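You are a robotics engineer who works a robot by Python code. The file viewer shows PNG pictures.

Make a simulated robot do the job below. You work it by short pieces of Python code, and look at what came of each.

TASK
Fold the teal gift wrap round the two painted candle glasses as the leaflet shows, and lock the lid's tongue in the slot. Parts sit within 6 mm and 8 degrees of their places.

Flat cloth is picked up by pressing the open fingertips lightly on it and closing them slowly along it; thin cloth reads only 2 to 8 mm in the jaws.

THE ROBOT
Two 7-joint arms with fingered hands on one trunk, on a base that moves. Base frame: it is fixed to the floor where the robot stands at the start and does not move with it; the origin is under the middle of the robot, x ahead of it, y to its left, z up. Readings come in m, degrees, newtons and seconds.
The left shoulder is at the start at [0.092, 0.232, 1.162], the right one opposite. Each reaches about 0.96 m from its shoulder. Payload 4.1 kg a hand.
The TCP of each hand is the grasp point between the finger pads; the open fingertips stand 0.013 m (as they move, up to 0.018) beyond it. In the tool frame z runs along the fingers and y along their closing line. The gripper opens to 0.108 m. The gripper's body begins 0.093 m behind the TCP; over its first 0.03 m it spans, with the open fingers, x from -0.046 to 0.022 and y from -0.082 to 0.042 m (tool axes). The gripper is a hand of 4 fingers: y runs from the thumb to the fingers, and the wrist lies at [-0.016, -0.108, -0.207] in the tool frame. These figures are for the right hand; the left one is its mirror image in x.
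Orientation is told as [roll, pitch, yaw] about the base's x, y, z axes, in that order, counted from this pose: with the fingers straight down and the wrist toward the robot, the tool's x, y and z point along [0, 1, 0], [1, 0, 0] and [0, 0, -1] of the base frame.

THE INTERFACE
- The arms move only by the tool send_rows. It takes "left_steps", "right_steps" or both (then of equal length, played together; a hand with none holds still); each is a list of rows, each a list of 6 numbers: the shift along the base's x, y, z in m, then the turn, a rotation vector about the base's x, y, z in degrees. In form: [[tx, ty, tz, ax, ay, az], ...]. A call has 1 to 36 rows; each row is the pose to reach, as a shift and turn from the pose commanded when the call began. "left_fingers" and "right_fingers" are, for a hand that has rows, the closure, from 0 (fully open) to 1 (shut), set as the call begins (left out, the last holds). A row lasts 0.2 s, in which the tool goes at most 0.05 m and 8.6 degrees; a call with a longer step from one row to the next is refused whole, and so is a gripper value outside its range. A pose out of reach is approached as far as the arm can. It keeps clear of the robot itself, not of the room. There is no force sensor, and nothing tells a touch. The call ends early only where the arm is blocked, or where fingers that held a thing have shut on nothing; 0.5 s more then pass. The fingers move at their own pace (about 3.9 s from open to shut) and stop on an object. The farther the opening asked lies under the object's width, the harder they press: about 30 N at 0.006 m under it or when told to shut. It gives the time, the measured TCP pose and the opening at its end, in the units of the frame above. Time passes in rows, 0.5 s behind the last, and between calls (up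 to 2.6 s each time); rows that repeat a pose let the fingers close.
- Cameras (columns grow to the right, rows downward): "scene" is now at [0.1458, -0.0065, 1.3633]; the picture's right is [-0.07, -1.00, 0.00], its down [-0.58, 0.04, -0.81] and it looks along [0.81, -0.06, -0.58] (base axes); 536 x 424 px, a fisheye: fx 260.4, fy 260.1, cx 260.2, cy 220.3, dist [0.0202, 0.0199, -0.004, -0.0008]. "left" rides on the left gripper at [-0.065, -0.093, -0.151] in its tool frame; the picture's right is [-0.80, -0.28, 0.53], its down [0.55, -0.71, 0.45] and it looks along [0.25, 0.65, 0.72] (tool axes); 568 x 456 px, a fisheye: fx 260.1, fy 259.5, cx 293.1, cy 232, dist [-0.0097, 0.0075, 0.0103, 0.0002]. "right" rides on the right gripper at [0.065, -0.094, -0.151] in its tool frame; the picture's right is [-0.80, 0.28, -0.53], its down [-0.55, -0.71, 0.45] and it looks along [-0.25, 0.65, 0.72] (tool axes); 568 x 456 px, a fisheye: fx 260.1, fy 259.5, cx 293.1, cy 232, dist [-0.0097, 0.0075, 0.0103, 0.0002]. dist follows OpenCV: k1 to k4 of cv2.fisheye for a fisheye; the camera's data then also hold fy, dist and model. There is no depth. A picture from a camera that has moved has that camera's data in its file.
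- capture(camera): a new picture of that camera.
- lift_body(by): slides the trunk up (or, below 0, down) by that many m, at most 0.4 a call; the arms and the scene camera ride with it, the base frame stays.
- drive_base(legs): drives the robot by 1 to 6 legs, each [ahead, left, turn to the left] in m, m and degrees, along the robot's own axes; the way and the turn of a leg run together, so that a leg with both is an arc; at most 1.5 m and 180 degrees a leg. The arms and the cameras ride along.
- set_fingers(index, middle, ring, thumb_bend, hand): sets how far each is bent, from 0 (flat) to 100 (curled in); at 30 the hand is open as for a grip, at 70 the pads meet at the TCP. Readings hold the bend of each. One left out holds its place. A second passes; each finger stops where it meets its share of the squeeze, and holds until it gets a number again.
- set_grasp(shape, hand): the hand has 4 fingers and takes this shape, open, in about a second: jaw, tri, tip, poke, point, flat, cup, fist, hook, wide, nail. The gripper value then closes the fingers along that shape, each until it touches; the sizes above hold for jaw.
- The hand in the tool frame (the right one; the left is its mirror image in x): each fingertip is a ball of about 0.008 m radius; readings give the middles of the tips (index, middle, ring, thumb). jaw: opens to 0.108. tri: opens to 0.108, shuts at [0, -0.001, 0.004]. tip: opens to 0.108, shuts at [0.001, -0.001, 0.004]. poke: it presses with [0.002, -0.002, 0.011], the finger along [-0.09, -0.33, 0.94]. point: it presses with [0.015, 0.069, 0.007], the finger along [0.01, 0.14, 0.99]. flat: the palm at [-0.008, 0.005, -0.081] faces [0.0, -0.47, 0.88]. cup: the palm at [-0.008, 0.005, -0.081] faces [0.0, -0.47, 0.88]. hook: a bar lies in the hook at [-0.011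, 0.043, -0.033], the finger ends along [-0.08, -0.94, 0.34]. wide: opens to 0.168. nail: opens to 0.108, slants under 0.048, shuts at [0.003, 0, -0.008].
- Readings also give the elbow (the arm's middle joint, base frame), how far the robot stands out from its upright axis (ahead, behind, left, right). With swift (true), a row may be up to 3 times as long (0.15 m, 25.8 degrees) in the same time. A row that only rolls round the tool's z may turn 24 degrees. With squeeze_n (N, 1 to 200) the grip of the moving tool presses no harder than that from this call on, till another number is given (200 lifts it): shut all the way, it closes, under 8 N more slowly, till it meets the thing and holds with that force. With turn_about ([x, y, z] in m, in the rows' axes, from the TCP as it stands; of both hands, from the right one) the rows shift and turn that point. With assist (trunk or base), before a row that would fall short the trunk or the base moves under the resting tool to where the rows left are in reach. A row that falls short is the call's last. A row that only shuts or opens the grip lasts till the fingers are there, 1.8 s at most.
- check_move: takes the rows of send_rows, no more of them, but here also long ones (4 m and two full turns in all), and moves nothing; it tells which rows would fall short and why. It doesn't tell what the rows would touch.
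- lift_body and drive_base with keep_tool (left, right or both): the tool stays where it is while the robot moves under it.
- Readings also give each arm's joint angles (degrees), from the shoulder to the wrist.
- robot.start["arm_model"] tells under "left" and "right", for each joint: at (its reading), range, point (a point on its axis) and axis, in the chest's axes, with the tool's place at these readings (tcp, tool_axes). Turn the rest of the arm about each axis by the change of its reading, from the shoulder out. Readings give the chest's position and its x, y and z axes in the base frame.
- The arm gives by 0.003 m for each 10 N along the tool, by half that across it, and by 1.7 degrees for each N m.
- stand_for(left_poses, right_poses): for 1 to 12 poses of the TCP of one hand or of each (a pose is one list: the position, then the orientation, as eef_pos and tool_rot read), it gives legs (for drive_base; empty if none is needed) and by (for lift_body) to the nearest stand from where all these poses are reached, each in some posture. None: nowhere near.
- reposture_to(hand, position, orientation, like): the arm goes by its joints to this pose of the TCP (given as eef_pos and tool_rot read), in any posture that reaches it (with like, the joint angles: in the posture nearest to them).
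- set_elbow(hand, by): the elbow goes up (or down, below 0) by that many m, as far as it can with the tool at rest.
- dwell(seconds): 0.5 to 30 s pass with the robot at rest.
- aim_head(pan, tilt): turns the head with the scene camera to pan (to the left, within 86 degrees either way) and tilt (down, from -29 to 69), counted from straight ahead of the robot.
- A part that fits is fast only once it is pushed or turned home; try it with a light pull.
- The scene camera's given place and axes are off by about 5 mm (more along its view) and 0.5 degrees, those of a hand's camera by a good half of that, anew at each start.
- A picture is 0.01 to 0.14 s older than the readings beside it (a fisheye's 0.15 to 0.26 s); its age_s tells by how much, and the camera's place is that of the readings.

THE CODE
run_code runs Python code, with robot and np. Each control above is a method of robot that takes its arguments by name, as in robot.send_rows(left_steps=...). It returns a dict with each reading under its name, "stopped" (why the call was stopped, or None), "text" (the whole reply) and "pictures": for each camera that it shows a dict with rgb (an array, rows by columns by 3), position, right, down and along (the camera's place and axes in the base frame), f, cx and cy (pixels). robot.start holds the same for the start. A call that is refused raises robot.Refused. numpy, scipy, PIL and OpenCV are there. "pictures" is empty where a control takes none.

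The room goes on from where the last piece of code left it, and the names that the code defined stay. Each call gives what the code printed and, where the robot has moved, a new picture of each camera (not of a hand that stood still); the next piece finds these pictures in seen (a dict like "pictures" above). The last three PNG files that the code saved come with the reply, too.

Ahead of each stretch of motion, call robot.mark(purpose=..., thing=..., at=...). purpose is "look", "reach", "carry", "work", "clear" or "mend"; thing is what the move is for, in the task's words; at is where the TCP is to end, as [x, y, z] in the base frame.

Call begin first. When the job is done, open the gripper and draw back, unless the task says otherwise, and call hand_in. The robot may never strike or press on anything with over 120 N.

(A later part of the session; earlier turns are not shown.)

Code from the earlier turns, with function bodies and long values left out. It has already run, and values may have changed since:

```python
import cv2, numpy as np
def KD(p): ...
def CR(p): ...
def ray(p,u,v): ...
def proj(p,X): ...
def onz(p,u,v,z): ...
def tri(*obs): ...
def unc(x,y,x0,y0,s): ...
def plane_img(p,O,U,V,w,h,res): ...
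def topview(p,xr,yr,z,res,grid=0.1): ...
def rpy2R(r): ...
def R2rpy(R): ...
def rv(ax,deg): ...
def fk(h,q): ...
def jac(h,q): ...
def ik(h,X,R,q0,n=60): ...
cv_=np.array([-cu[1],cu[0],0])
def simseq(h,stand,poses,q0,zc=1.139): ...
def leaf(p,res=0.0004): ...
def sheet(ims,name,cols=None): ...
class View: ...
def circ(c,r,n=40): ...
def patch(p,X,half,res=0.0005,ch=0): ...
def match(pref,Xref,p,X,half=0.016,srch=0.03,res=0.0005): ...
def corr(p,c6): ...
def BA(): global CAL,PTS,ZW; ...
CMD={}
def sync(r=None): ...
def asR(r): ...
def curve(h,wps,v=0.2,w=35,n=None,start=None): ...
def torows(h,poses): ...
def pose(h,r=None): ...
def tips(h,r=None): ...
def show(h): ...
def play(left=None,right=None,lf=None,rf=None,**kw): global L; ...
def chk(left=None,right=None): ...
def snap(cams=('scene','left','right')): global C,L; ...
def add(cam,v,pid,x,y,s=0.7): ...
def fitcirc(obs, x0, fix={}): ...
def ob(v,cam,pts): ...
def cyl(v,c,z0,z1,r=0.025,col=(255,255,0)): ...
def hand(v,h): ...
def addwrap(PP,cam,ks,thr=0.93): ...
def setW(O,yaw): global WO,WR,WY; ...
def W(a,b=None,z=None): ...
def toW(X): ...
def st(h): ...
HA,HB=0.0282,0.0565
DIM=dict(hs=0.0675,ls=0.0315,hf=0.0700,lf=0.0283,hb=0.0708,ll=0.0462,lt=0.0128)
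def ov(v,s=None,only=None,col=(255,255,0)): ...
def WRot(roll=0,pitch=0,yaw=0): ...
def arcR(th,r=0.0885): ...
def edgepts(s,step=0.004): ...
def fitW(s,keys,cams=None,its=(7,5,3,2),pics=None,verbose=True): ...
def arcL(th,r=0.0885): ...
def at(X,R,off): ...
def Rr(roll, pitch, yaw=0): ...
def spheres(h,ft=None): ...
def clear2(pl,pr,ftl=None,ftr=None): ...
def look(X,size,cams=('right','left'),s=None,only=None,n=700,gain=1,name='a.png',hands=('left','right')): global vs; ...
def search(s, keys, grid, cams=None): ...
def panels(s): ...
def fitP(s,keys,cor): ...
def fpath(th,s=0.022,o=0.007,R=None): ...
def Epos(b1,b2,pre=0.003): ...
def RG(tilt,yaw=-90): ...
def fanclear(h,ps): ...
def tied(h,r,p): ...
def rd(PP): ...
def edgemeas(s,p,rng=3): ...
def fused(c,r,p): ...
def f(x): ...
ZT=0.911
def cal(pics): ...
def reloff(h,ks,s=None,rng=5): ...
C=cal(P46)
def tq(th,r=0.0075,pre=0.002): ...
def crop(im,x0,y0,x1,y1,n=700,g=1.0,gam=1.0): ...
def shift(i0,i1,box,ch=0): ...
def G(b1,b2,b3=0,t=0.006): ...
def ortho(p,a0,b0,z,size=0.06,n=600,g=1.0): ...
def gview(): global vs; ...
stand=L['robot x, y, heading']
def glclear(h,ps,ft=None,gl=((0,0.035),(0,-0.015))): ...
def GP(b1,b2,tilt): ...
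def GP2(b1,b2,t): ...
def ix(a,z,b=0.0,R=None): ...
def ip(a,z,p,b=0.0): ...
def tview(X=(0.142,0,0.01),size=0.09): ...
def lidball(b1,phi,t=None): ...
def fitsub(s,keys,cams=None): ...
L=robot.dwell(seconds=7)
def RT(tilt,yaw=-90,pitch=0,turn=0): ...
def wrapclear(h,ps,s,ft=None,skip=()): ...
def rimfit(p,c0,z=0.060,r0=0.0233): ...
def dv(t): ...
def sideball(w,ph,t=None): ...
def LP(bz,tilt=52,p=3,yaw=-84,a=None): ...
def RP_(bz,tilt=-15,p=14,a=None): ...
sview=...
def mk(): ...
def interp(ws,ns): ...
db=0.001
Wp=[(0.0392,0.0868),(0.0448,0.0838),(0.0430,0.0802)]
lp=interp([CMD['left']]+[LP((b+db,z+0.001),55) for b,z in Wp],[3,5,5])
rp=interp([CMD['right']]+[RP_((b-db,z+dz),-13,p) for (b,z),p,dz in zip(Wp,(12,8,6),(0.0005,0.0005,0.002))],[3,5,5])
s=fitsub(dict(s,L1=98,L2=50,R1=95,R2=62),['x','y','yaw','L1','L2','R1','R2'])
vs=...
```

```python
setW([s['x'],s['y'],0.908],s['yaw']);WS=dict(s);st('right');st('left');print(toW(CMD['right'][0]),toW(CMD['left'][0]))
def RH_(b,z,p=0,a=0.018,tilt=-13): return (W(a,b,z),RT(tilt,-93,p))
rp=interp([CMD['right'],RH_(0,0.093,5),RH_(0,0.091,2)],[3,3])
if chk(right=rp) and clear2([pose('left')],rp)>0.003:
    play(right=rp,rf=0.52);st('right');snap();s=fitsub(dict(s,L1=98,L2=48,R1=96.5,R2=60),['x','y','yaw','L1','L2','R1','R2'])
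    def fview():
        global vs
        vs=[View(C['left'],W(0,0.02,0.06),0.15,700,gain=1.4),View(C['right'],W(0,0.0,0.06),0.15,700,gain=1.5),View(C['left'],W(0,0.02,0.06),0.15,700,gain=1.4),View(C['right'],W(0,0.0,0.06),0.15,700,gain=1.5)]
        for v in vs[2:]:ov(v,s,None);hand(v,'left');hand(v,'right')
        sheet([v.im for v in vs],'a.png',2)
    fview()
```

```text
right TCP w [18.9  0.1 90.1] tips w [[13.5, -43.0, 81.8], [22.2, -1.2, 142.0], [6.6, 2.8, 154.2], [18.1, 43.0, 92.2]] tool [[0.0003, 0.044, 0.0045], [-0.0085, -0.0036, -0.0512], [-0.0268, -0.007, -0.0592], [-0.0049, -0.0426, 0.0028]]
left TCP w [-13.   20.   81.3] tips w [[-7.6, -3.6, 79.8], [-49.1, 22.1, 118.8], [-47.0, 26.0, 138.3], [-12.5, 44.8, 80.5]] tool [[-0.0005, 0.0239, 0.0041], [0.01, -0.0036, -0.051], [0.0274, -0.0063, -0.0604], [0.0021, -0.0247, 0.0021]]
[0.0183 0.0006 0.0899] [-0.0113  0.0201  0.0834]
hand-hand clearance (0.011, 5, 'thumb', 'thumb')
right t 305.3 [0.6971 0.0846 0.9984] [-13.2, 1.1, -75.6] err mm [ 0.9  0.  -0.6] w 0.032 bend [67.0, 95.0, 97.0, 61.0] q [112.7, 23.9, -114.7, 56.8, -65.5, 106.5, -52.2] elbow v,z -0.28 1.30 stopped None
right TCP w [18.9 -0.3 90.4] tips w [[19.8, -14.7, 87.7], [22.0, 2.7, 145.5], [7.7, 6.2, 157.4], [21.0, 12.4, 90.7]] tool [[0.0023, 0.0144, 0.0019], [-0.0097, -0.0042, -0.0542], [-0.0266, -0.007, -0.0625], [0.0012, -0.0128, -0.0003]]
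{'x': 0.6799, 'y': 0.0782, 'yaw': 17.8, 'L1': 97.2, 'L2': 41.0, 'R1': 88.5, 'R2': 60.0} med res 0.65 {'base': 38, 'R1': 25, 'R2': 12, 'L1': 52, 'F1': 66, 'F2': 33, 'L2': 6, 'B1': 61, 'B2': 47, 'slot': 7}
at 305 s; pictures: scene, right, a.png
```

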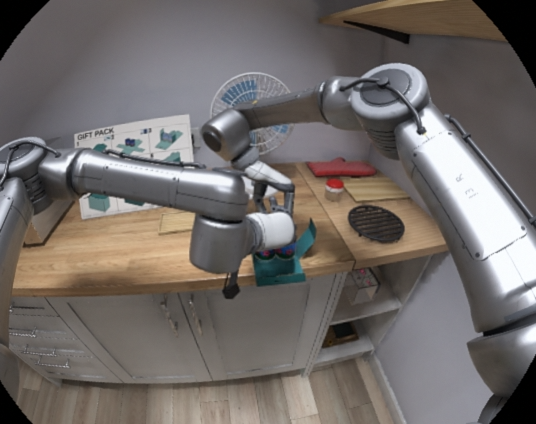

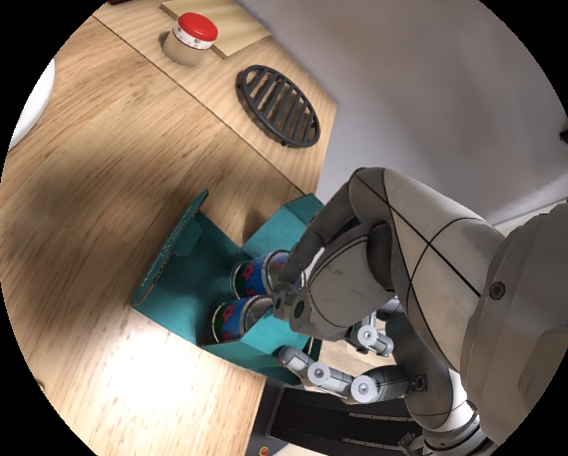

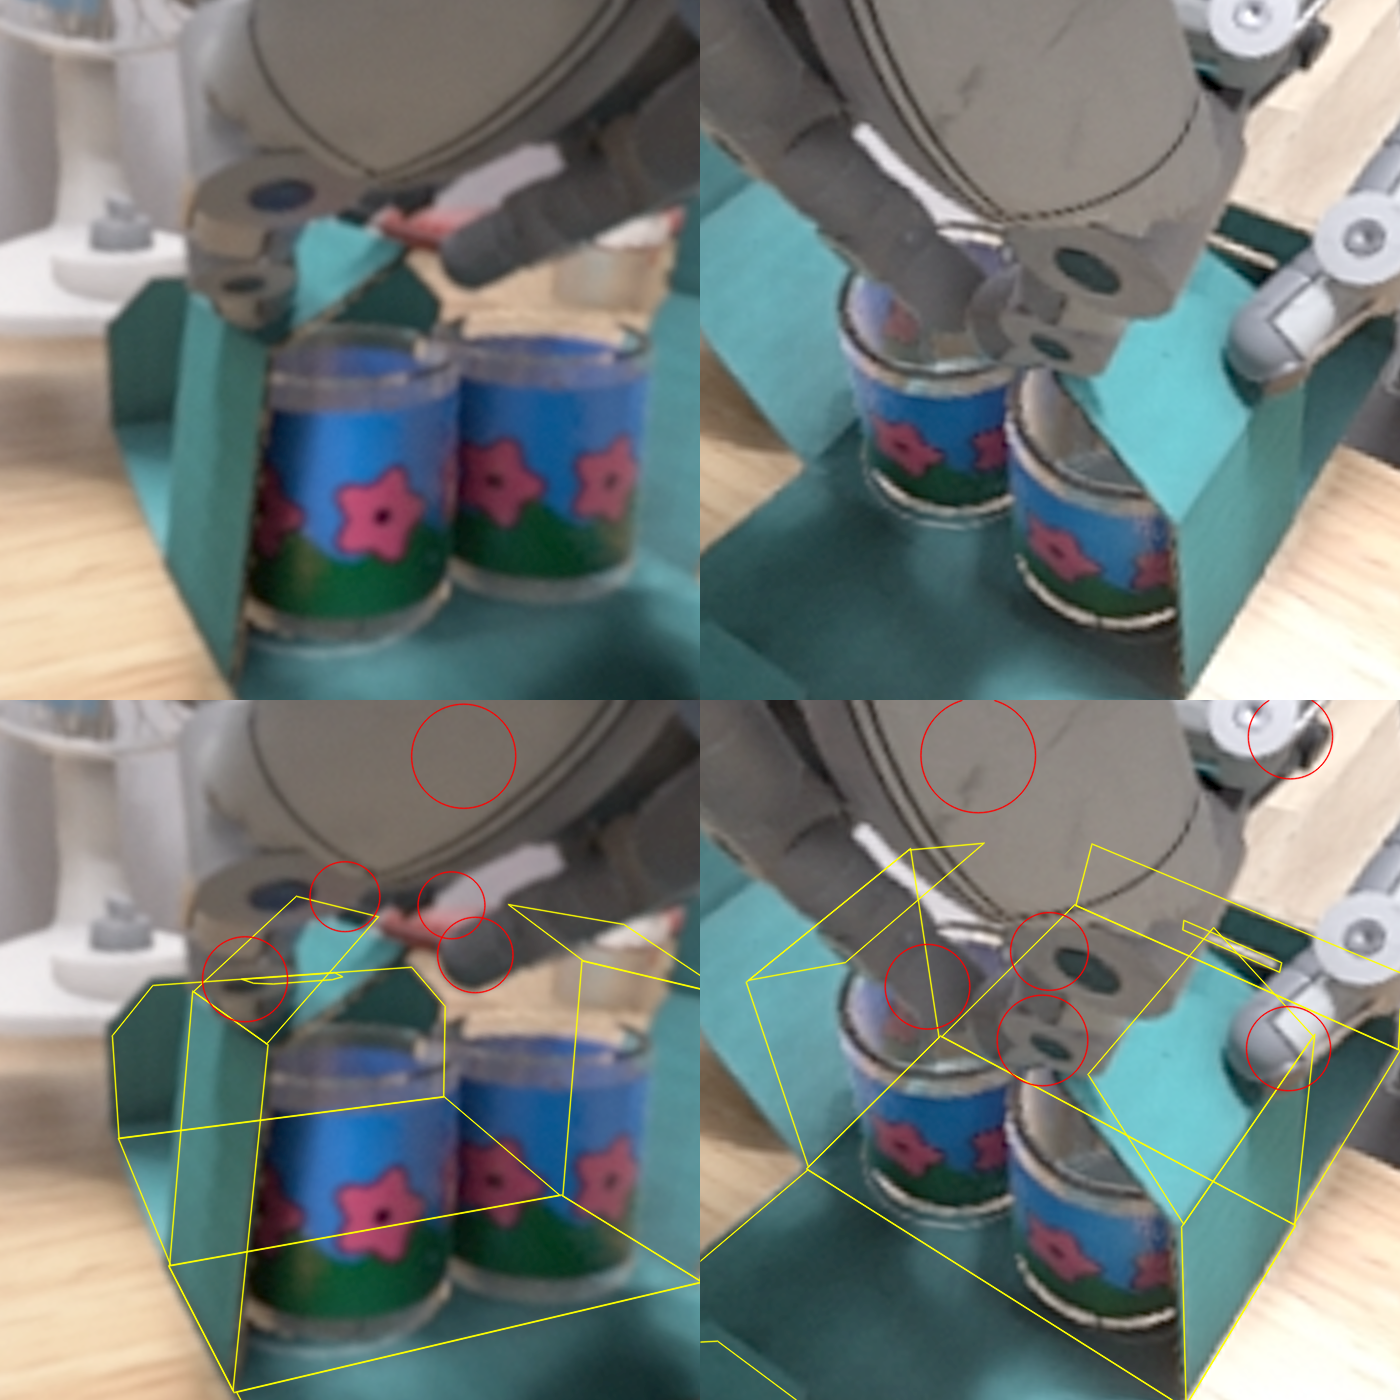

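```python
snap();st('right');st('left');print(L['time_s'],L['right_width'],L['right_bend'])
s=fitW(dict(s,L1=98,L2=48,R1=58,R2=33),['x','y','yaw','L1','L2','R1','R2']);fview()
sheet([v.im for v in vs]+[View(C['scene'],W(0,-0.03,0.05),0.25,700,gain=1.2).im,ov(View(C['right'],W(0,-0.05,0.05),0.2,700,gain=1.2),s,None).im],'a.png',2)
```

```text
right TCP w [18.9 -0.3 90.4] tips w [[19.8, -14.7, 87.7], [22.0, 2.7, 145.5], [7.7, 6.2, 157.4], [21.0, 12.4, 90.7]] tool [[0.0023, 0.0144, 0.0019], [-0.0097, -0.0042, -0.0542], [-0.0266, -0.007, -0.0625], [0.0012, -0.0128, -0.0003]]
left TCP w [-12.6  19.8  80.9] tips w [[-7.7, -5.5, 80.2], [-48.9, 22.0, 118.2], [-46.9, 25.9, 137.7], [-11.8, 46.6, 79.2]] tool [[-0.0003, 0.0256, 0.0032], [0.01, -0.0036, -0.051], [0.0274, -0.0063, -0.0604], [0.0017, -0.0266, 0.0029]]
305.3 0.032 [67.0, 95.0, 97.0, 61.0]
{'x': 0.6881, 'y': 0.0932, 'yaw': 36.4, 'L1': 97.6, 'L2': 58.8, 'R1': 53.5, 'R2': 32.4} med res 0.42 {'base': 23, 'R1': 63, 'R2': 48, 'L1': 24, 'F1': 100, 'F2': 67, 'slot': 7, 'L2': 12, 'B1': 67, 'B2': 48}
at 306 s; pictures: none, as the robot has not moved
```

```python
raw=snap();st('right');st('left');print(L['time_s'],L['right_width'],L['right_bend'])
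s=fitW(s,['x','y','yaw','L1','L2','R1','R2'])
vs=[View(C['scene'],W(0,0,0.04),0.3,700,gain=1.2),View(C['left'],W(0,0.0,0.04),0.22,700,gain=1.3),View(C['right'],W(0,0.0,0.04),0.22,700,gain=1.4),View(C['right'],W(0,0.0,0.04),0.22,700,gain=1.4)]
ov(vs[3],s,None);hand(vs[3],'left');hand(vs[3],'right')
sheet([v.im for v in vs],'c.png',2)
```

```text
right TCP w [18.9 -0.3 90.4] tips w [[19.8, -14.7, 87.7], [22.0, 2.7, 145.5], [7.7, 6.2, 157.4], [21.0, 12.4, 90.7]] tool [[0.0023, 0.0144, 0.0019], [-0.0097, -0.0042, -0.0542], [-0.0266, -0.007, -0.0625], [0.0012, -0.0128, -0.0003]]
left TCP w [-12.6  19.8  80.9] tips w [[-7.7, -5.5, 80.2], [-48.9, 22.0, 118.2], [-46.9, 25.9, 137.7], [-11.8, 46.6, 79.2]] tool [[-0.0003, 0.0256, 0.0032], [0.01, -0.0036, -0.051], [0.0274, -0.0063, -0.0604], [0.0017, -0.0266, 0.0029]]
305.3 0.032 [67.0, 95.0, 97.0, 61.0]
{'x': 0.6881, 'y': 0.0933, 'yaw': 36.4, 'L1': 93.6, 'L2': 70.4, 'R1': 53.4, 'R2': 32.3} med res 0.41 {'base': 23, 'R1': 61, 'R2': 46, 'L1': 27, 'F1': 100, 'F2': 65, 'slot': 5, 'L2': 15, 'B1': 65, 'B2': 42}
at 306 s; pictures: c.png
```

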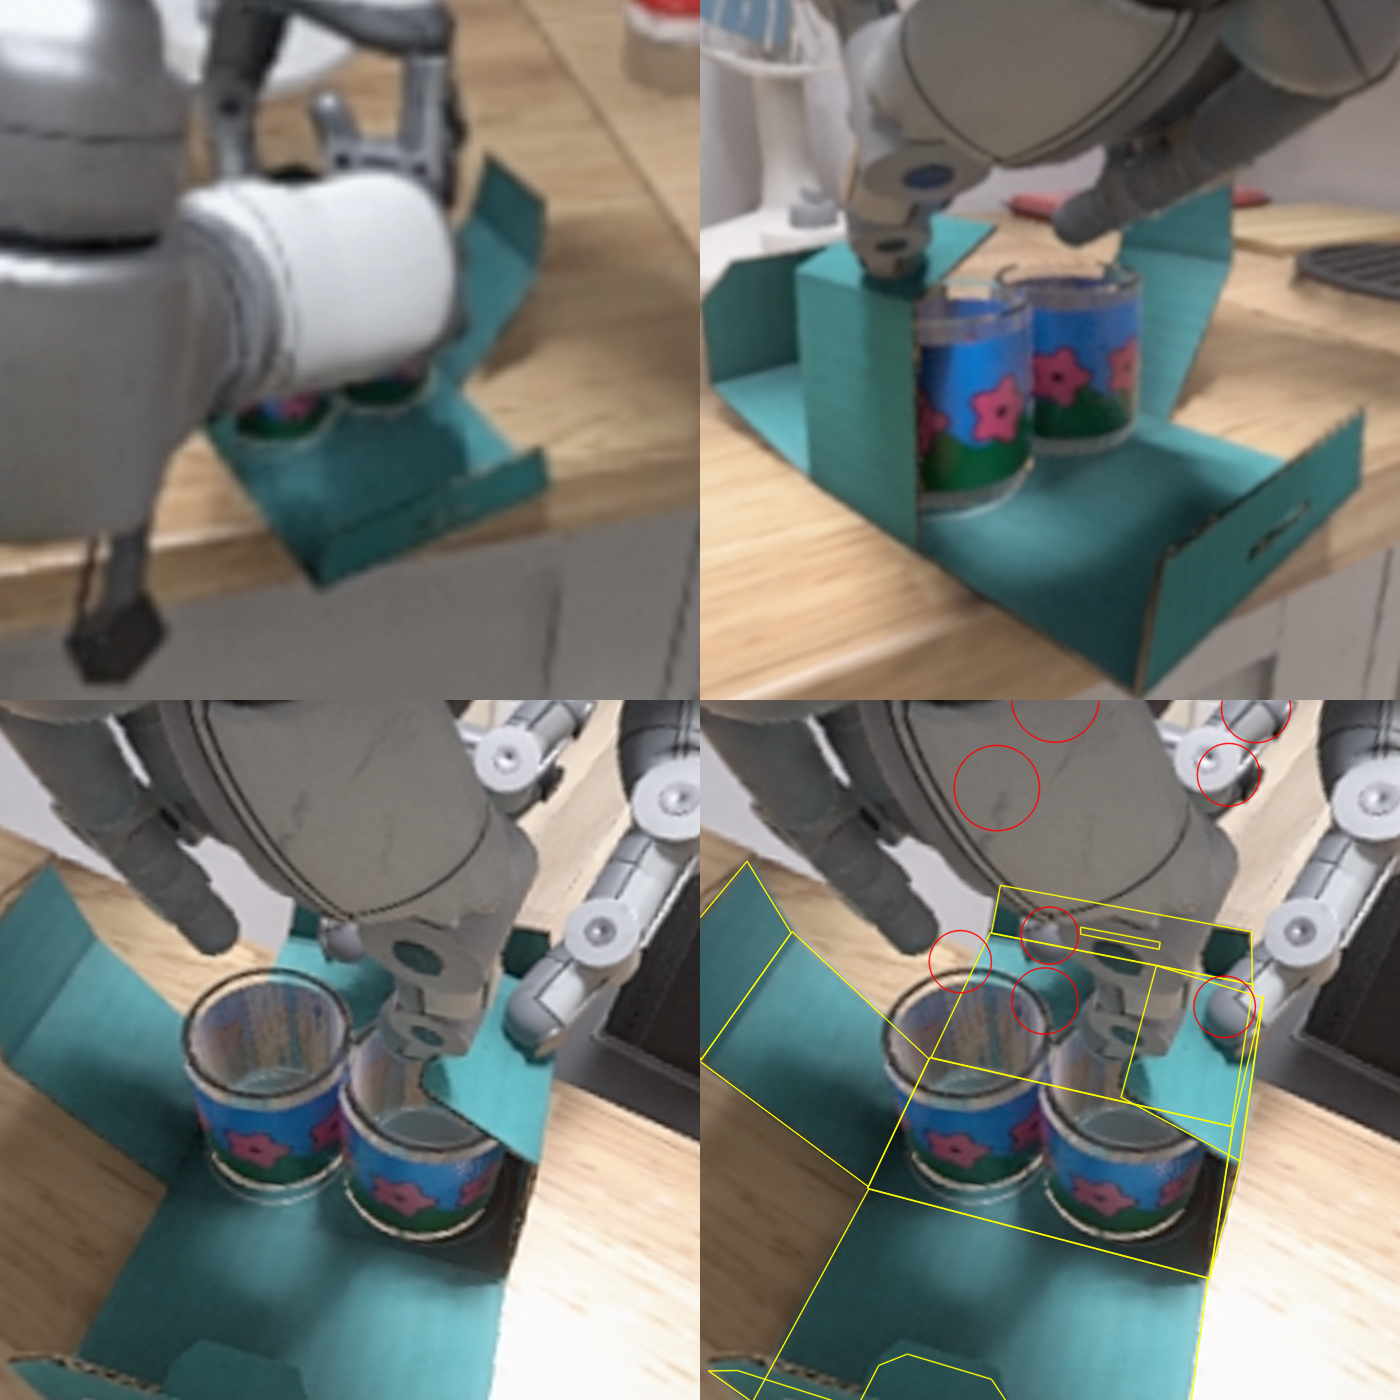

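```python
setW([s['x'],s['y'],0.908],s['yaw']);WS=dict(s);st('left');st('right')
sr=fitsub(s,['x','y','yaw'],['right'])
rimfit(C['right'],(-0.002,-0.025));rimfit(C['right'],(0,0.024))
v=View(C['left'],W(0,0.03,0.06),0.13,700,gain=1.4);ov(v,s,None);hand(v,'left')
sheet([ortho(C['right'],0,0,0.060,0.14,700,1.4),ortho(C['right'],0,0,0.003,0.14,700,1.8),ortho(C['left'],0,0,0.003,0.14,700,1.8),v.im],'a.png',2)
```

```text
left TCP w [-21.5  16.6  80.9] tips w [[-24.9, -8.9, 80.2], [-55.3, 30.0, 118.2], [-52.2, 33.1, 137.7], [-12.4, 41.8, 79.2]] tool [[-0.0003, 0.0256, 0.0032], [0.01, -0.0036, -0.051], [0.0274, -0.0063, -0.0604], [0.0017, -0.0266, 0.0029]]
right TCP w [  2.1 -12.3  90.4] tips w [[-1.6, -26.3, 87.7], [6.0, -10.5, 145.5], [-6.6, -2.7, 157.4], [8.0, -0.9, 90.7]] tool [[0.0023, 0.0144, 0.0019], [-0.0097, -0.0042, -0.0542], [-0.0266, -0.007, -0.0625], [0.0012, -0.0128, -0.0003]]
{'x': 0.6888, 'y': 0.0938, 'yaw': 36.0} med res 0.34 {'R1': 24, 'R2': 22, 'L1': 6, 'L2': 9, 'F1': 5, 'F2': 4, 'B1': 49, 'B2': 30}
rim [ -1.7 -27.1] 23.3 29.9
rim [ 2.4 21.5] 22.8 6.2
at 306 s; pictures: a.png
```

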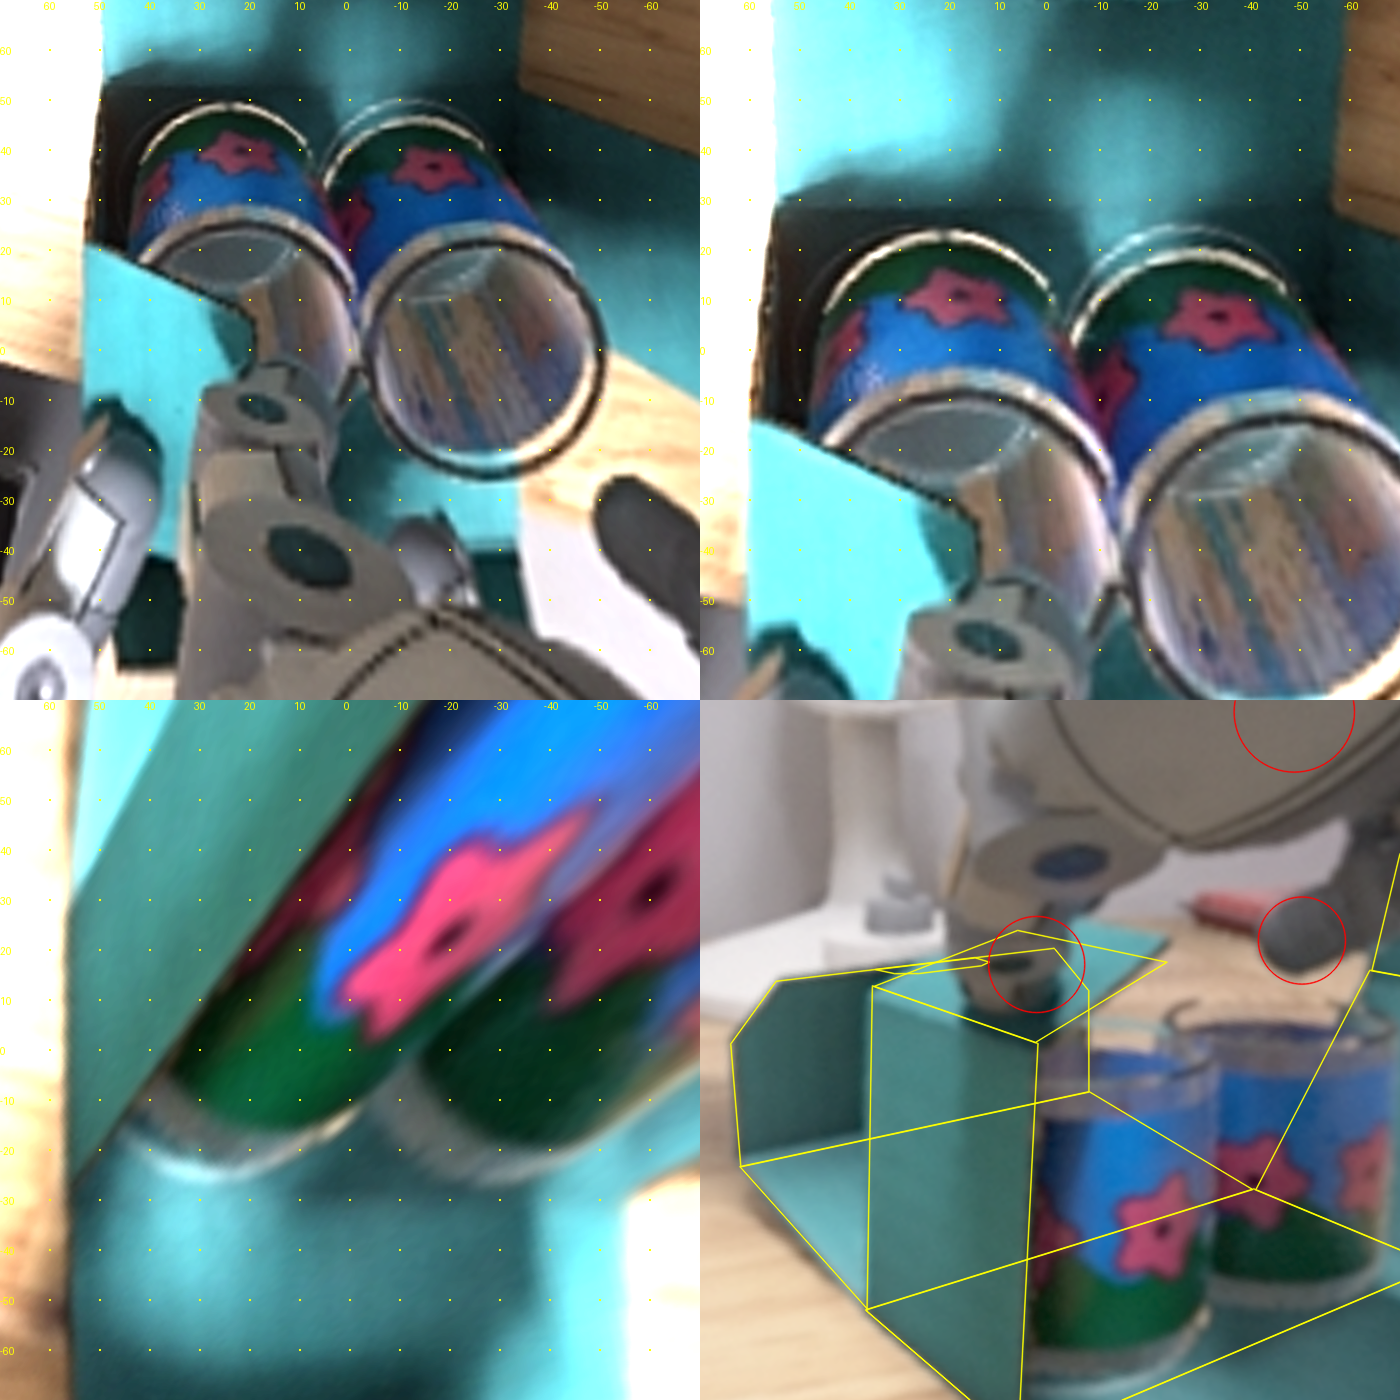

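```python
ql=L['left_joint angles'];qr=L['right_joint angles']
for tilt,yaw in[(50,-90),(40,-90),(35,-90)]:
    print('LH',tilt,yaw);R_=RT(tilt,yaw)
    ps=curve('left',[(W(-0.07,0.0,0.1),R_)],v=0.2,w=90,start=pose('left'))
    simseq('left',stand,ps+[(W(-0.12,0,0.05),R_),(W(-0.108,0,0),R_),(W(-0.03,0,0.08),R_)],ql)
print('RH')
simseq('right',stand,[(W(0.014,-0.08,0.09),RT(-5,-93,10)),(W(0.014,0,0.085),RT(-13,-93,0)),(W(0.05,-0.05,0.1),WRot(20,0,-40)),(W(0.05,-0.05,0.015),WRot(45,0,0)),(W(-0.02,-0.05,0.07),WRot(45,0,0))],qr)
# counter edge in W
E=np.array([0.7159,0.0855,0.908])+rv([0,0,1],21.7)@[-0.10,0,0];print(toW(E),toW(E+0.1*cv_),toW(E-0.1*cv_))
```

```text
LH 50 -90
   [0.654 0.083 0.994] [ 54.  -2. -63.] err 0.000 [  97.   39.  -82.  119. -147.   64. -155.] elbow uvz [0.54 0.25 1.24] wr [ 0.47 -0.06  1.13]
   [0.639 0.062 1.003] [ 51.  -1. -57.] err 0.000 [  99.   34.  -80.  117. -142.   73. -151.] elbow uvz [0.55 0.21 1.25] wr [ 0.45 -0.09  1.14]
   [0.632 0.052 1.008] [ 50.  -0. -54.] err 0.000 [ 101.   31.  -79.  116. -139.   77. -150.] elbow uvz [0.55 0.19 1.26] wr [ 0.44 -0.11  1.15]
   [0.592 0.022 0.958] [ 50.  -0. -54.] err 0.000 [  98.   23.  -82.  120. -145.   85. -142.] elbow uvz [0.55 0.14 1.22] wr [ 0.39 -0.12  1.1 ]
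   [0.601 0.029 0.908] [ 50.  -0. -54.] err 0.000 [  94.   22.  -86.  118. -151.   84. -141.] elbow uvz [0.55 0.15 1.19] wr [ 0.4  -0.12  1.05]
   [0.664 0.075 0.988] [ 50.  -0. -54.] err 0.000 [  99.   33.  -83.  112. -141.   71. -151.] elbow uvz [0.55 0.21 1.25] wr [ 0.48 -0.1   1.13]
LH 40 -90
   [0.654 0.083 0.994] [ 51.  -3. -63.] err 0.000 [  97.   40.  -82.  118. -144.   61. -155.] elbow uvz [0.54 0.25 1.25] wr [ 0.48 -0.05  1.13]
   [0.639 0.062 1.003] [ 44.  -1. -57.] err 0.000 [ 100.   36.  -80.  114. -134.   66. -153.] elbow uvz [0.54 0.22 1.26] wr [ 0.47 -0.09  1.16]
   [0.632 0.052 1.008] [ 40.  -0. -54.] err 0.000 [ 101.   34.  -78.  112. -129.   69. -152.] elbow uvz [0.54 0.21 1.26] wr [ 0.46 -0.1   1.18]
   [0.592 0.022 0.958] [ 40.   0. -54.] err 0.000 [  99.   27.  -81.  117. -136.   76. -142.] elbow uvz [0.55 0.17 1.23] wr [ 0.42 -0.12  1.13]
   [0.601 0.029 0.908] [ 40.   0. -54.] err 0.000 [  94.   26.  -84.  116. -143.   74. -141.] elbow uvz [0.55 0.17 1.2 ] wr [ 0.43 -0.11  1.08]
   [0.664 0.075 0.988] [ 40.   0. -54.] err 0.000 [  99.   36.  -82.  108. -130.   62. -154.] elbow uvz [0.54 0.22 1.26] wr [ 0.5  -0.09  1.16]
LH 35 -90
   [0.654 0.083 0.994] [ 50.  -3. -63.] err 0.000 [  97.   40.  -82.  118. -143.   60. -155.] elbow uvz [0.54 0.26 1.25] wr [ 0.48 -0.05  1.13]
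   [0.639 0.062 1.003] [ 40.  -1. -57.] err 0.000 [ 100.   37.  -80.  112. -130.   63. -154.] elbow uvz [0.54 0.23 1.26] wr [ 0.48 -0.08  1.17]
   [0.632 0.052 1.008] [ 35.   0. -54.] err 0.000 [ 101.   35.  -78.  109. -124.   65. -153.] elbow uvz [0.54 0.22 1.27] wr [ 0.48 -0.1   1.19]
   [0.592 0.022 0.958] [ 35.   0. -54.] err 0.000 [  99.   29.  -80.  115. -132.   71. -143.] elbow uvz [0.55 0.18 1.24] wr [ 0.43 -0.11  1.14]
   [0.601 0.029 0.908] [ 35.   0. -54.] err 0.000 [  94.   28.  -84.  114. -138.   69. -141.] elbow uvz [0.55 0.18 1.2 ] wr [ 0.44 -0.11  1.09]
   [0.664 0.075 0.988] [ 35.   0. -54.] err 0.000 [  99.   37.  -82.  105. -124.   58. -157.] elbow uvz [0.54 0.23 1.26] wr [ 0.52 -0.09  1.17]
RH
   [0.747 0.037 0.998] [ -5.  10. -57.] err 0.000 [ 112.   38. -113.   70.  -75.   89.  -64.] elbow uvz [ 0.47 -0.37  1.32] wr [ 0.7  -0.16  1.22]
   [0.699 0.102 0.993] [-13.  -1. -57.] err 0.000 [ 114.   22. -115.   61.  -74.  100.  -64.] elbow uvz [ 0.49 -0.27  1.31] wr [ 0.7  -0.04  1.2 ]
   [0.758 0.083 1.008] [20.  0. -4.] err 0.000 [ 112.   54. -108.   95. -104.   47.  -79.] elbow uvz [ 0.42 -0.46  1.34] wr [ 0.6  -0.22  1.2 ]
   [0.758 0.083 0.923] [45.  0. 36.] err 0.000 [  50.   45.  -39.   74.  -79.   53. -169.] elbow uvz [ 0.39 -0.52  1.  ] wr [ 0.68 -0.37  1.06]
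   [0.702 0.041 0.978] [45.  0. 36.] err 0.000 [  47.   55.  -36.   91.  -79.   54. -158.] elbow uvz [ 0.34 -0.57  1.03] wr [ 0.61 -0.39  1.11]
[-0.079   0.0026  0.    ] [-0.0517  0.0988  0.    ] [-0.1062 -0.0936  0.    ]
at 306 s; pictures: none, as the robot has not moved
```

```python
ixR=np.array([0,0.0355,0.004]);thR=np.array([-0.0035,-0.0365,0.0033]);ftR=[ixR.tolist(),[-0.0096,-0.0034,-0.0506],[-0.0277,-0.0075,-0.06],thR.tolist()];aR=0.014
p0,R0_=CMD['right']
r1=curve('right',[(p0+WR@[0.002,-0.010,0.018],None)],n=2)
r2=curve('right',[RP_((0.090,0.114),-10,10),RP_((0.116,0.104),-8,14),RP_((0.114,0.0855),-8,14)],v=0.1,start=r1[-1])
wrapclear('right',r2,s,ftR);clear2([pose('left')],r1+r2,None,ftR)
robot.mark(purpose='mend',thing="right end flap of the gift wrap",at=RP_((0.036,0.081),-13,0)[0].tolist())
if chk(right=r1+r2):
    play(right=r1);play(right=r2,rf=0.47);st('right');st('left');snap();s=fitW(dict(s,L2=62),['x','y','yaw','L1','L2','R1','R2'])
    def fview(size=0.17):
        global vs
        vs=[View(C['left'],W(0,0.01,0.06),size,700,gain=1.4),View(C['right'],W(0,-0.01,0.06),size,700,gain=1.5),View(C['left'],W(0,0.01,0.06),size,700,gain=1.4),View(C['right'],W(0,-0.01,0.06),size,700,gain=1.5)]
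        for v in vs[2:]:ov(v,s,None);hand(v,'left');hand(v,'right')
        sheet([v.im for v in vs],'a.png',2)
    fview(0.2)
```

```text
right wrap clearance (0.0062, 6, 'f0', 'R2')
hand-hand clearance (0.021, 0, 'thumb', 'thumb')
right t 306.9 [0.7036 0.0778 1.0164] [-13.2, 1.2, -75.5] err mm [-0.1  0.1 -0.6] w 0.0574 bend [50.0, 93.0, 95.0, 45.0] q [113.6, 24.9, -114.7, 55.8, -65.8, 107.7, -54.3] elbow v,z -0.29 1.31 stopped None
right t 308.8 [0.7494 0.0398 1.0046] [-8.4, 13.6, -58.8] err mm [-0.6  1.  -1. ] w 0.0577 bend [48.0, 93.0, 95.0, 50.0] q [111.2, 38.0, -110.5, 65.7, -72.6, 92.0, -68.7] elbow v,z -0.37 1.32 stopped None
right TCP w [ 17.6 -79.4  96.6] tips w [[14.2, -113.7, 84.5], [15.6, -86.9, 148.0], [-1.1, -85.4, 160.3], [16.7, -42.1, 103.0]] tool [[0.0003, 0.0363, 0.0037], [-0.0088, -0.0047, -0.051], [-0.0272, -0.0075, -0.0604], [-0.0038, -0.0376, 0.0031]]
left TCP w [-21.1  15.3  80.3] tips w [[-24.4, -10.3, 79.6], [-54.9, 28.7, 117.6], [-51.8, 31.9, 137.0], [-11.9, 40.0, 77.6]] tool [[-0.0003, 0.0256, 0.0032], [0.01, -0.0036, -0.051], [0.0274, -0.0063, -0.0604], [0.0009, -0.0262, 0.0036]]
{'x': 0.6879, 'y': 0.0901, 'yaw': 39.1, 'L1': 92.0, 'L2': 75.9, 'R1': 49.9, 'R2': 31.2} med res 0.42 {'base': 23, 'R1': 67, 'R2': 40, 'L1': 23, 'F1': 99, 'F2': 72, 'slot': 8, 'B2': 46, 'L2': 7, 'B1': 70, 'B3': 6}
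at 309 s; pictures: scene, right, a.png
```

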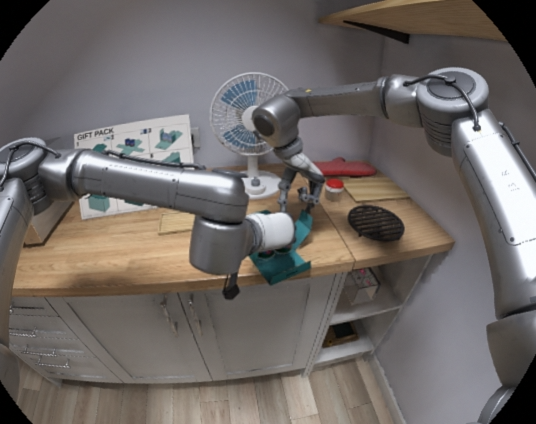

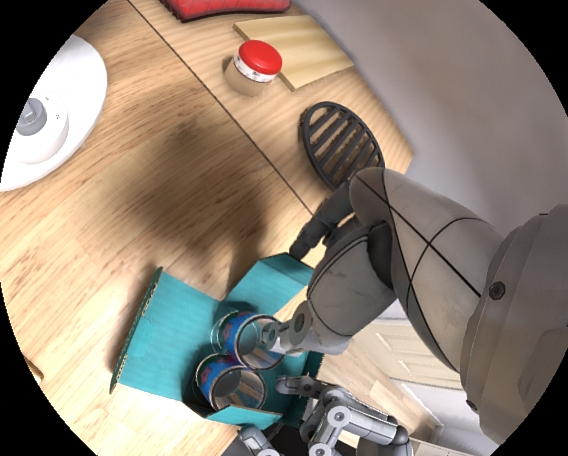

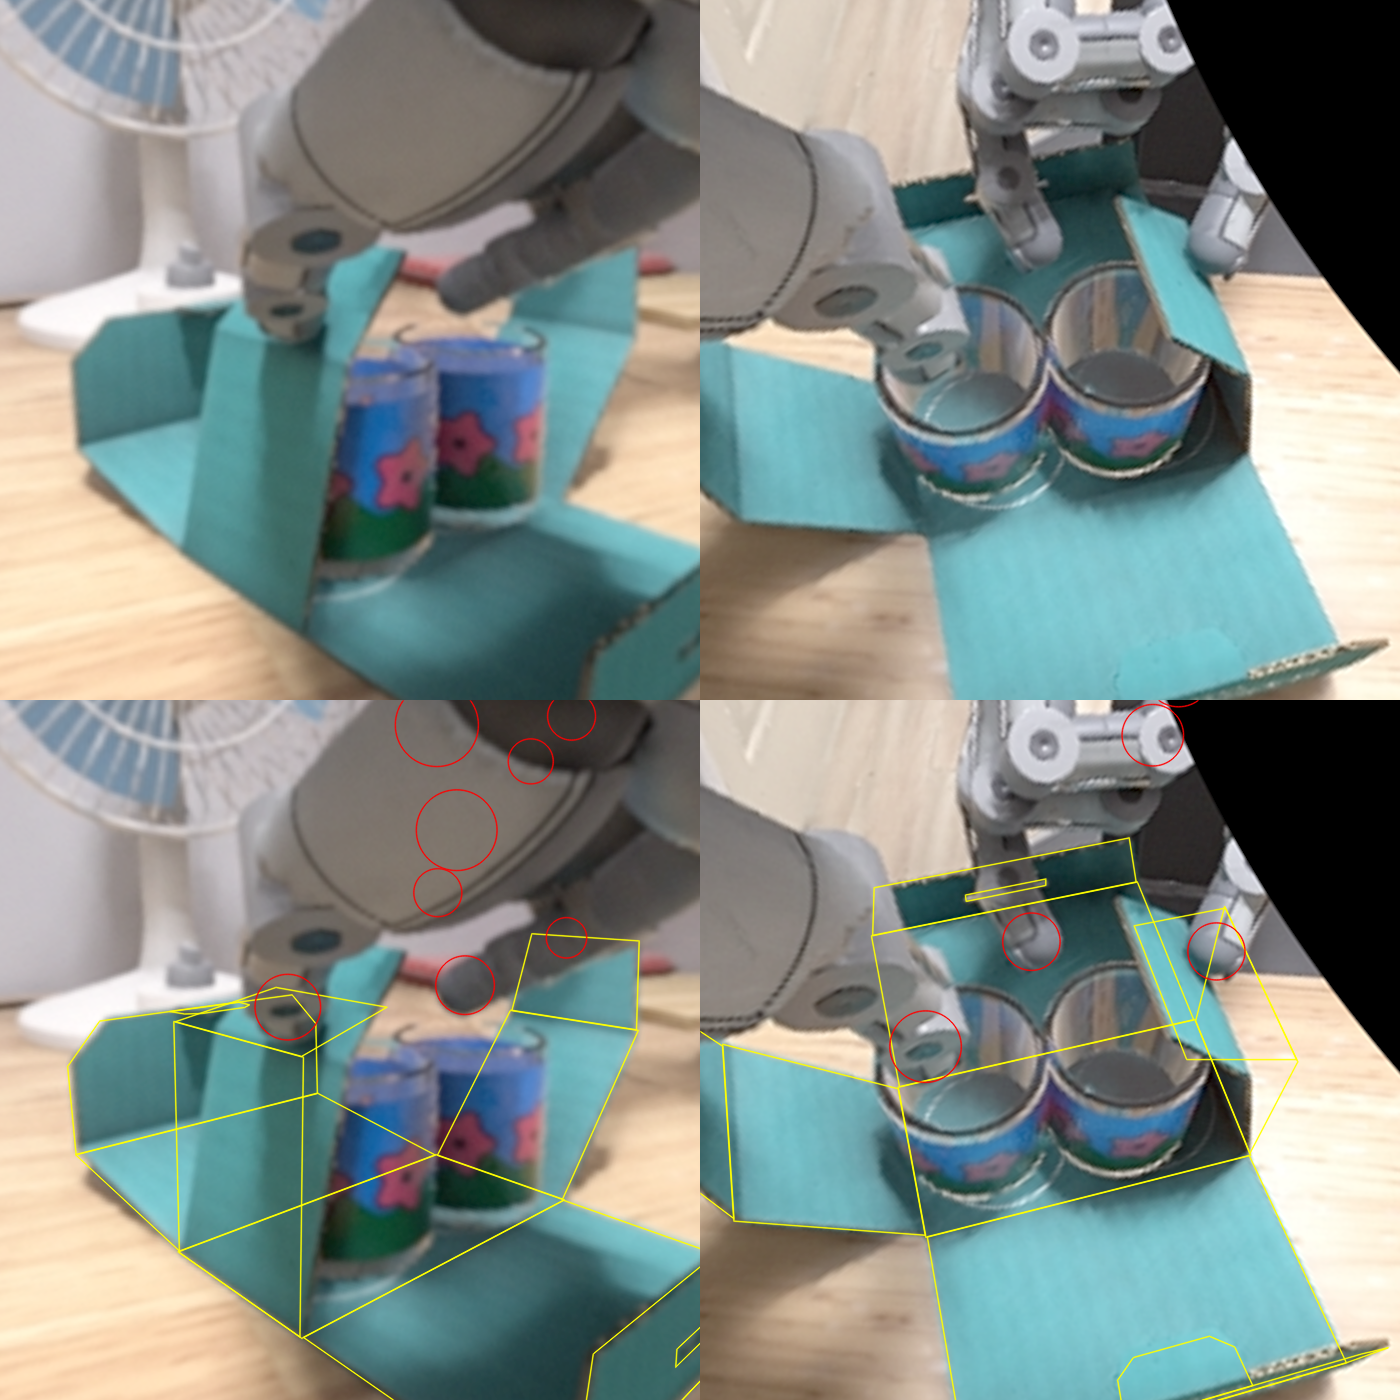

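```python
snap();s=fitW(dict(s,L1=104,L2=35),['x','y','yaw','L1','L2','R1','R2']);s4=fitsub(dict(s,roll=0,pitch=0,z=ZT),['x','y','z','yaw','roll','pitch','L1','L2','R1','R2','B1','B2','F1','F2'])
setW([s['x'],s['y'],0.908],s['yaw']);WS=dict(s);st('left');st('right')
rimfit(C['right'],(-0.003,-0.034));rimfit(C['right'],(0,0.016))
v=View(C['left'],W(0,0.03,0.05),0.15,700,gain=1.4);ov(v,s,None);hand(v,'left')
v2=View(C['right'],W(0,0.04,0.07),0.08,700,gain=1.4)
sheet([ortho(C['right'],0,0,0.060,0.14,700,1.2),ortho(C['right'],0,0,0.003,0.14,700,1.4),v2.im,v.im],'a.png',2)
```

```text
{'x': 0.6878, 'y': 0.09, 'yaw': 39.1, 'L1': 103.0, 'L2': 37.8, 'R1': 50.0, 'R2': 31.1} med res 0.44 {'base': 23, 'R1': 66, 'R2': 40, 'L1': 33, 'F1': 97, 'F2': 74, 'slot': 8, 'B2': 48, 'L2': 21, 'B1': 67, 'B3': 6}
{'x': 0.688, 'y': 0.0898, 'z': 0.9104, 'yaw': 39.1, 'roll': -0.0, 'pitch': -0.3, 'L1': 102.7, 'L2': 38.2, 'R1': 50.5, 'R2': 29.9, 'B1': 8.6, 'B2': 80.5, 'F1': 1.3, 'F2': 91.3} med res 0.39 {'base': 23, 'R1': 66, 'R2': 39, 'L1': 33, 'F1': 97, 'F2': 72, 'slot': 8, 'B2': 46, 'L2': 23, 'B1': 67, 'B3': 7}
left TCP w [-18.   18.6  80.3] tips w [[-22.6, -6.8, 79.6], [-51.2, 33.7, 117.6], [-48.0, 36.7, 137.0], [-7.7, 42.8, 77.6]] tool [[-0.0003, 0.0256, 0.0032], [0.01, -0.0036, -0.051], [0.0274, -0.0063, -0.0604], [0.0009, -0.0262, 0.0036]]
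right TCP w [ 16.  -77.8  96.6] tips w [[11.0, -111.9, 84.5], [13.7, -85.2, 148.0], [-2.9, -82.9, 160.3], [17.0, -40.5, 103.0]] tool [[0.0003, 0.0363, 0.0037], [-0.0088, -0.0047, -0.051], [-0.0272, -0.0075, -0.0604], [-0.0038, -0.0376, 0.0031]]
rim [ -2.3 -33. ] 23.3 19.1
rim [ 1.7 15.3] 23.3 6.1
at 309 s; pictures: a.png
```

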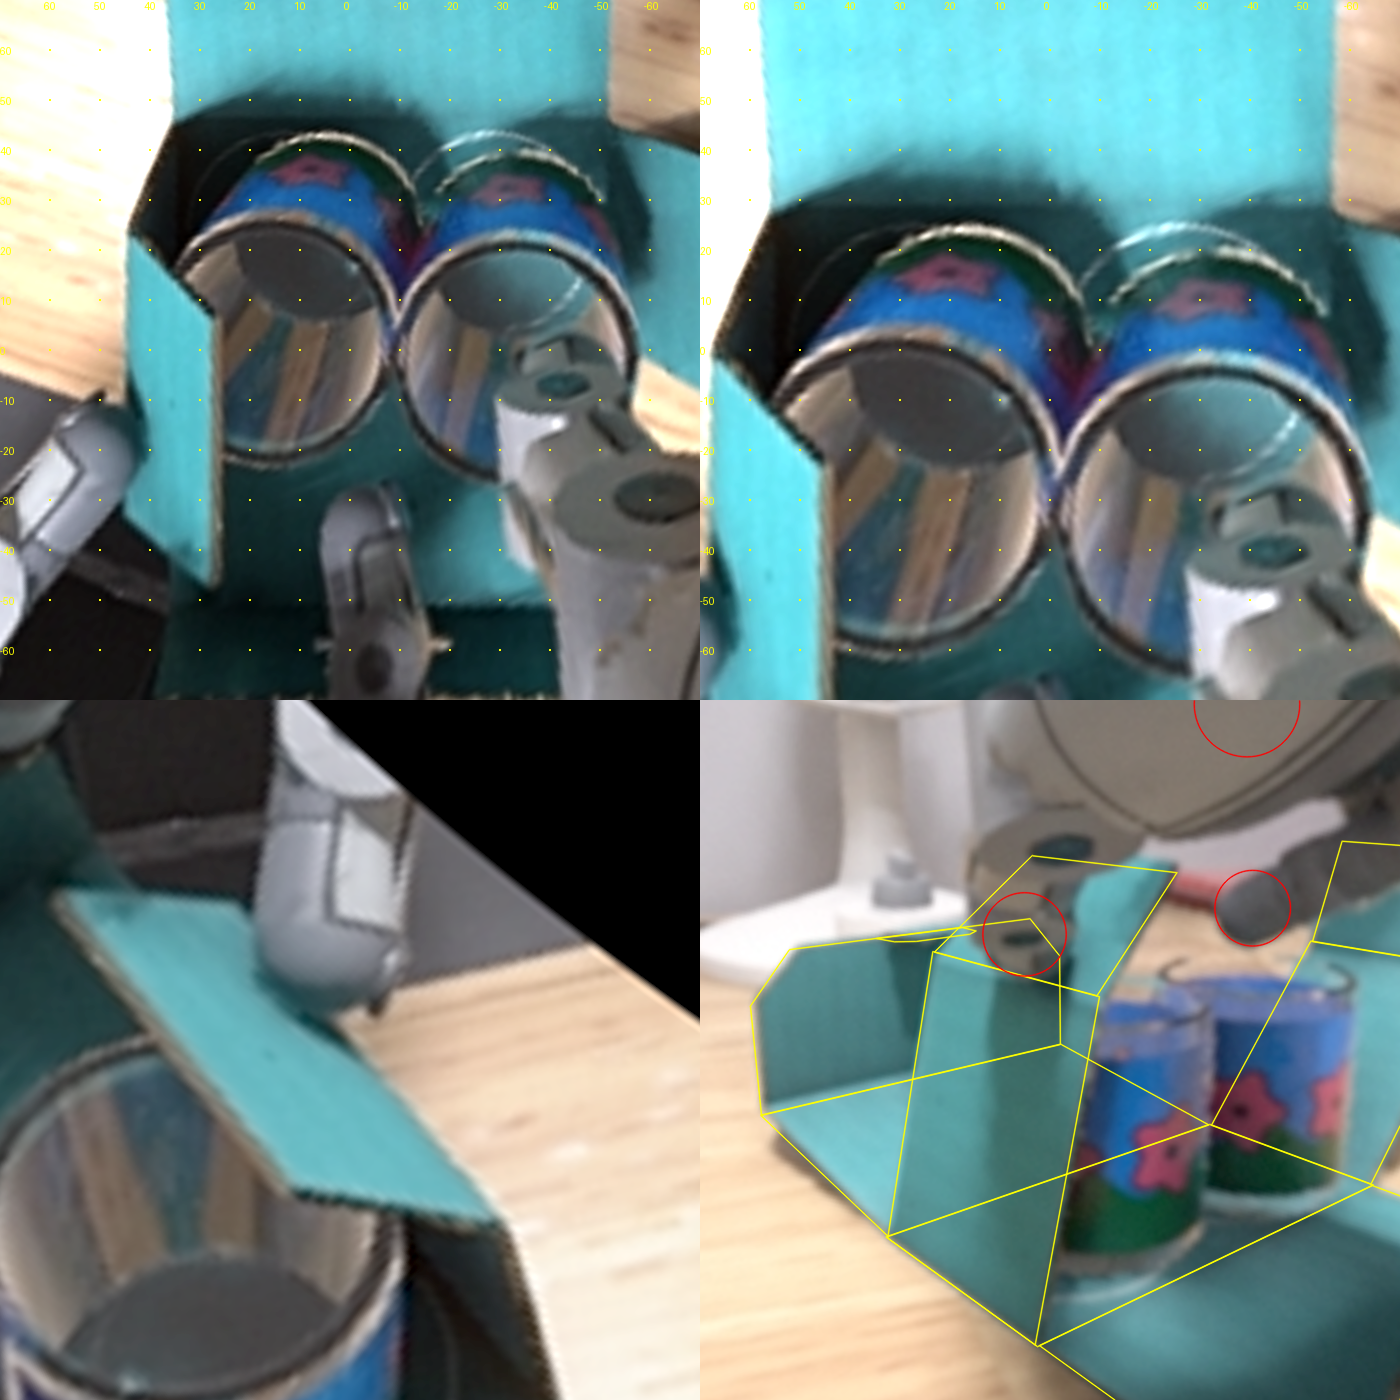

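```python
def sb(w,ph,t,n=0.0073): return np.array([HB,0.003])+DIM['hs']*dv(w)+t*dv(ph)+n*dv(ph-90)
RLk=CMD['left'][1];thL=np.array([0.0012,-0.0258,0.0033]);print(toW(CMD['left'][0]+RLk@thL))
biasL=np.array([0.001,0.0005,0.0026])
def LQ(bz,a=-0.010): return at(np.array([a,bz[0],bz[1]])+biasL,RLk,thL)
ixR=np.array([0.0003,0.0363,0.0037]);aR=0.0135
lp=interp([CMD['left'],LQ(sb(92,130,0.012)),LQ(sb(82,120,0.0255))],[5,6]);lp+=[lp[-1]]*9
rp=interp([CMD['right']]+[RP_(sb(*q),t,14) for q,t in[((50,82,0.0285),-8),((65,100,0.0265),-10),((80,119,0.0243),-12),((91,134,0.0226),-13),((96,142,0.0217),-13)]],[2,5,5,4,4])
if chk(lp,rp) and clear2(lp,rp)>0.004:
    play(lp,rp);st('left');st('right');snap();s=fitW(dict(s,L1=82,L2=39,R1=95,R2=47),['x','y','yaw','L1','L2','R1','R2']);setW([s['x'],s['y'],0.908],s['yaw']);fview()
    sheet([vs[0].im,ortho(C['right'],0,0,0.003,0.14,700,1.8),vs[2].im,vs[3].im],'a.png',2)
```

```text
[-0.0067  0.0435  0.081 ]
hand-hand clearance (0.02, 19, 'thumb', 'thumb')
left t 313.2 [0.6487 0.103  1.0059] [54.9, -3.1, -66.4] err mm [-1.1 -2.9 -2.6] w 0.0348 bend [57.0, 93.0, 95.0, 58.0] q [97.2, 45.1, -82.2, 123.4, -148.0, 59.4, -156.1] elbow v,z 0.28 1.25 stopped None
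right t 313.2 [0.703  0.1001 1.0085] [-13.5, 13.0, -57.4] err mm [-0.2  0.8 -0.5] w 0.0595 bend [48.0, 93.0, 95.0, 46.0] q [112.6, 29.5, -109.6, 61.8, -68.3, 97.1, -68.6] elbow v,z -0.32 1.31 stopped None
left TCP w [-22.2  34.8  97.9] tips w [[-26.7, 9.4, 97.2], [-55.3, 49.8, 135.2], [-52.1, 52.8, 154.6], [-11.9, 59.0, 95.2]] tool [[-0.0003, 0.0256, 0.0032], [0.01, -0.0036, -0.051], [0.0274, -0.0063, -0.0604], [0.0009, -0.0262, 0.0036]]
right TCP w [ 18.1  -1.8 100.5] tips w [[13.6, -36.0, 88.8], [20.6, -9.1, 151.9], [5.0, -7.6, 165.6], [17.9, 35.6, 106.9]] tool [[0.0003, 0.0363, 0.0037], [-0.0088, -0.0047, -0.051], [-0.0272, -0.0075, -0.0604], [-0.0038, -0.0376, 0.0031]]
{'x': 0.6887, 'y': 0.09, 'yaw': 38.8, 'L1': 84.4, 'L2': 33.5, 'R1': 95.0, 'R2': 57.6} med res 0.34 {'base': 33, 'R1': 48, 'L1': 40, 'F1': 95, 'F2': 67, 'slot': 7, 'R2': 19, 'L2': 23, 'B1': 62, 'B2': 46, 'B3': 1}
at 313 s; pictures: scene, right, left, a.png
```

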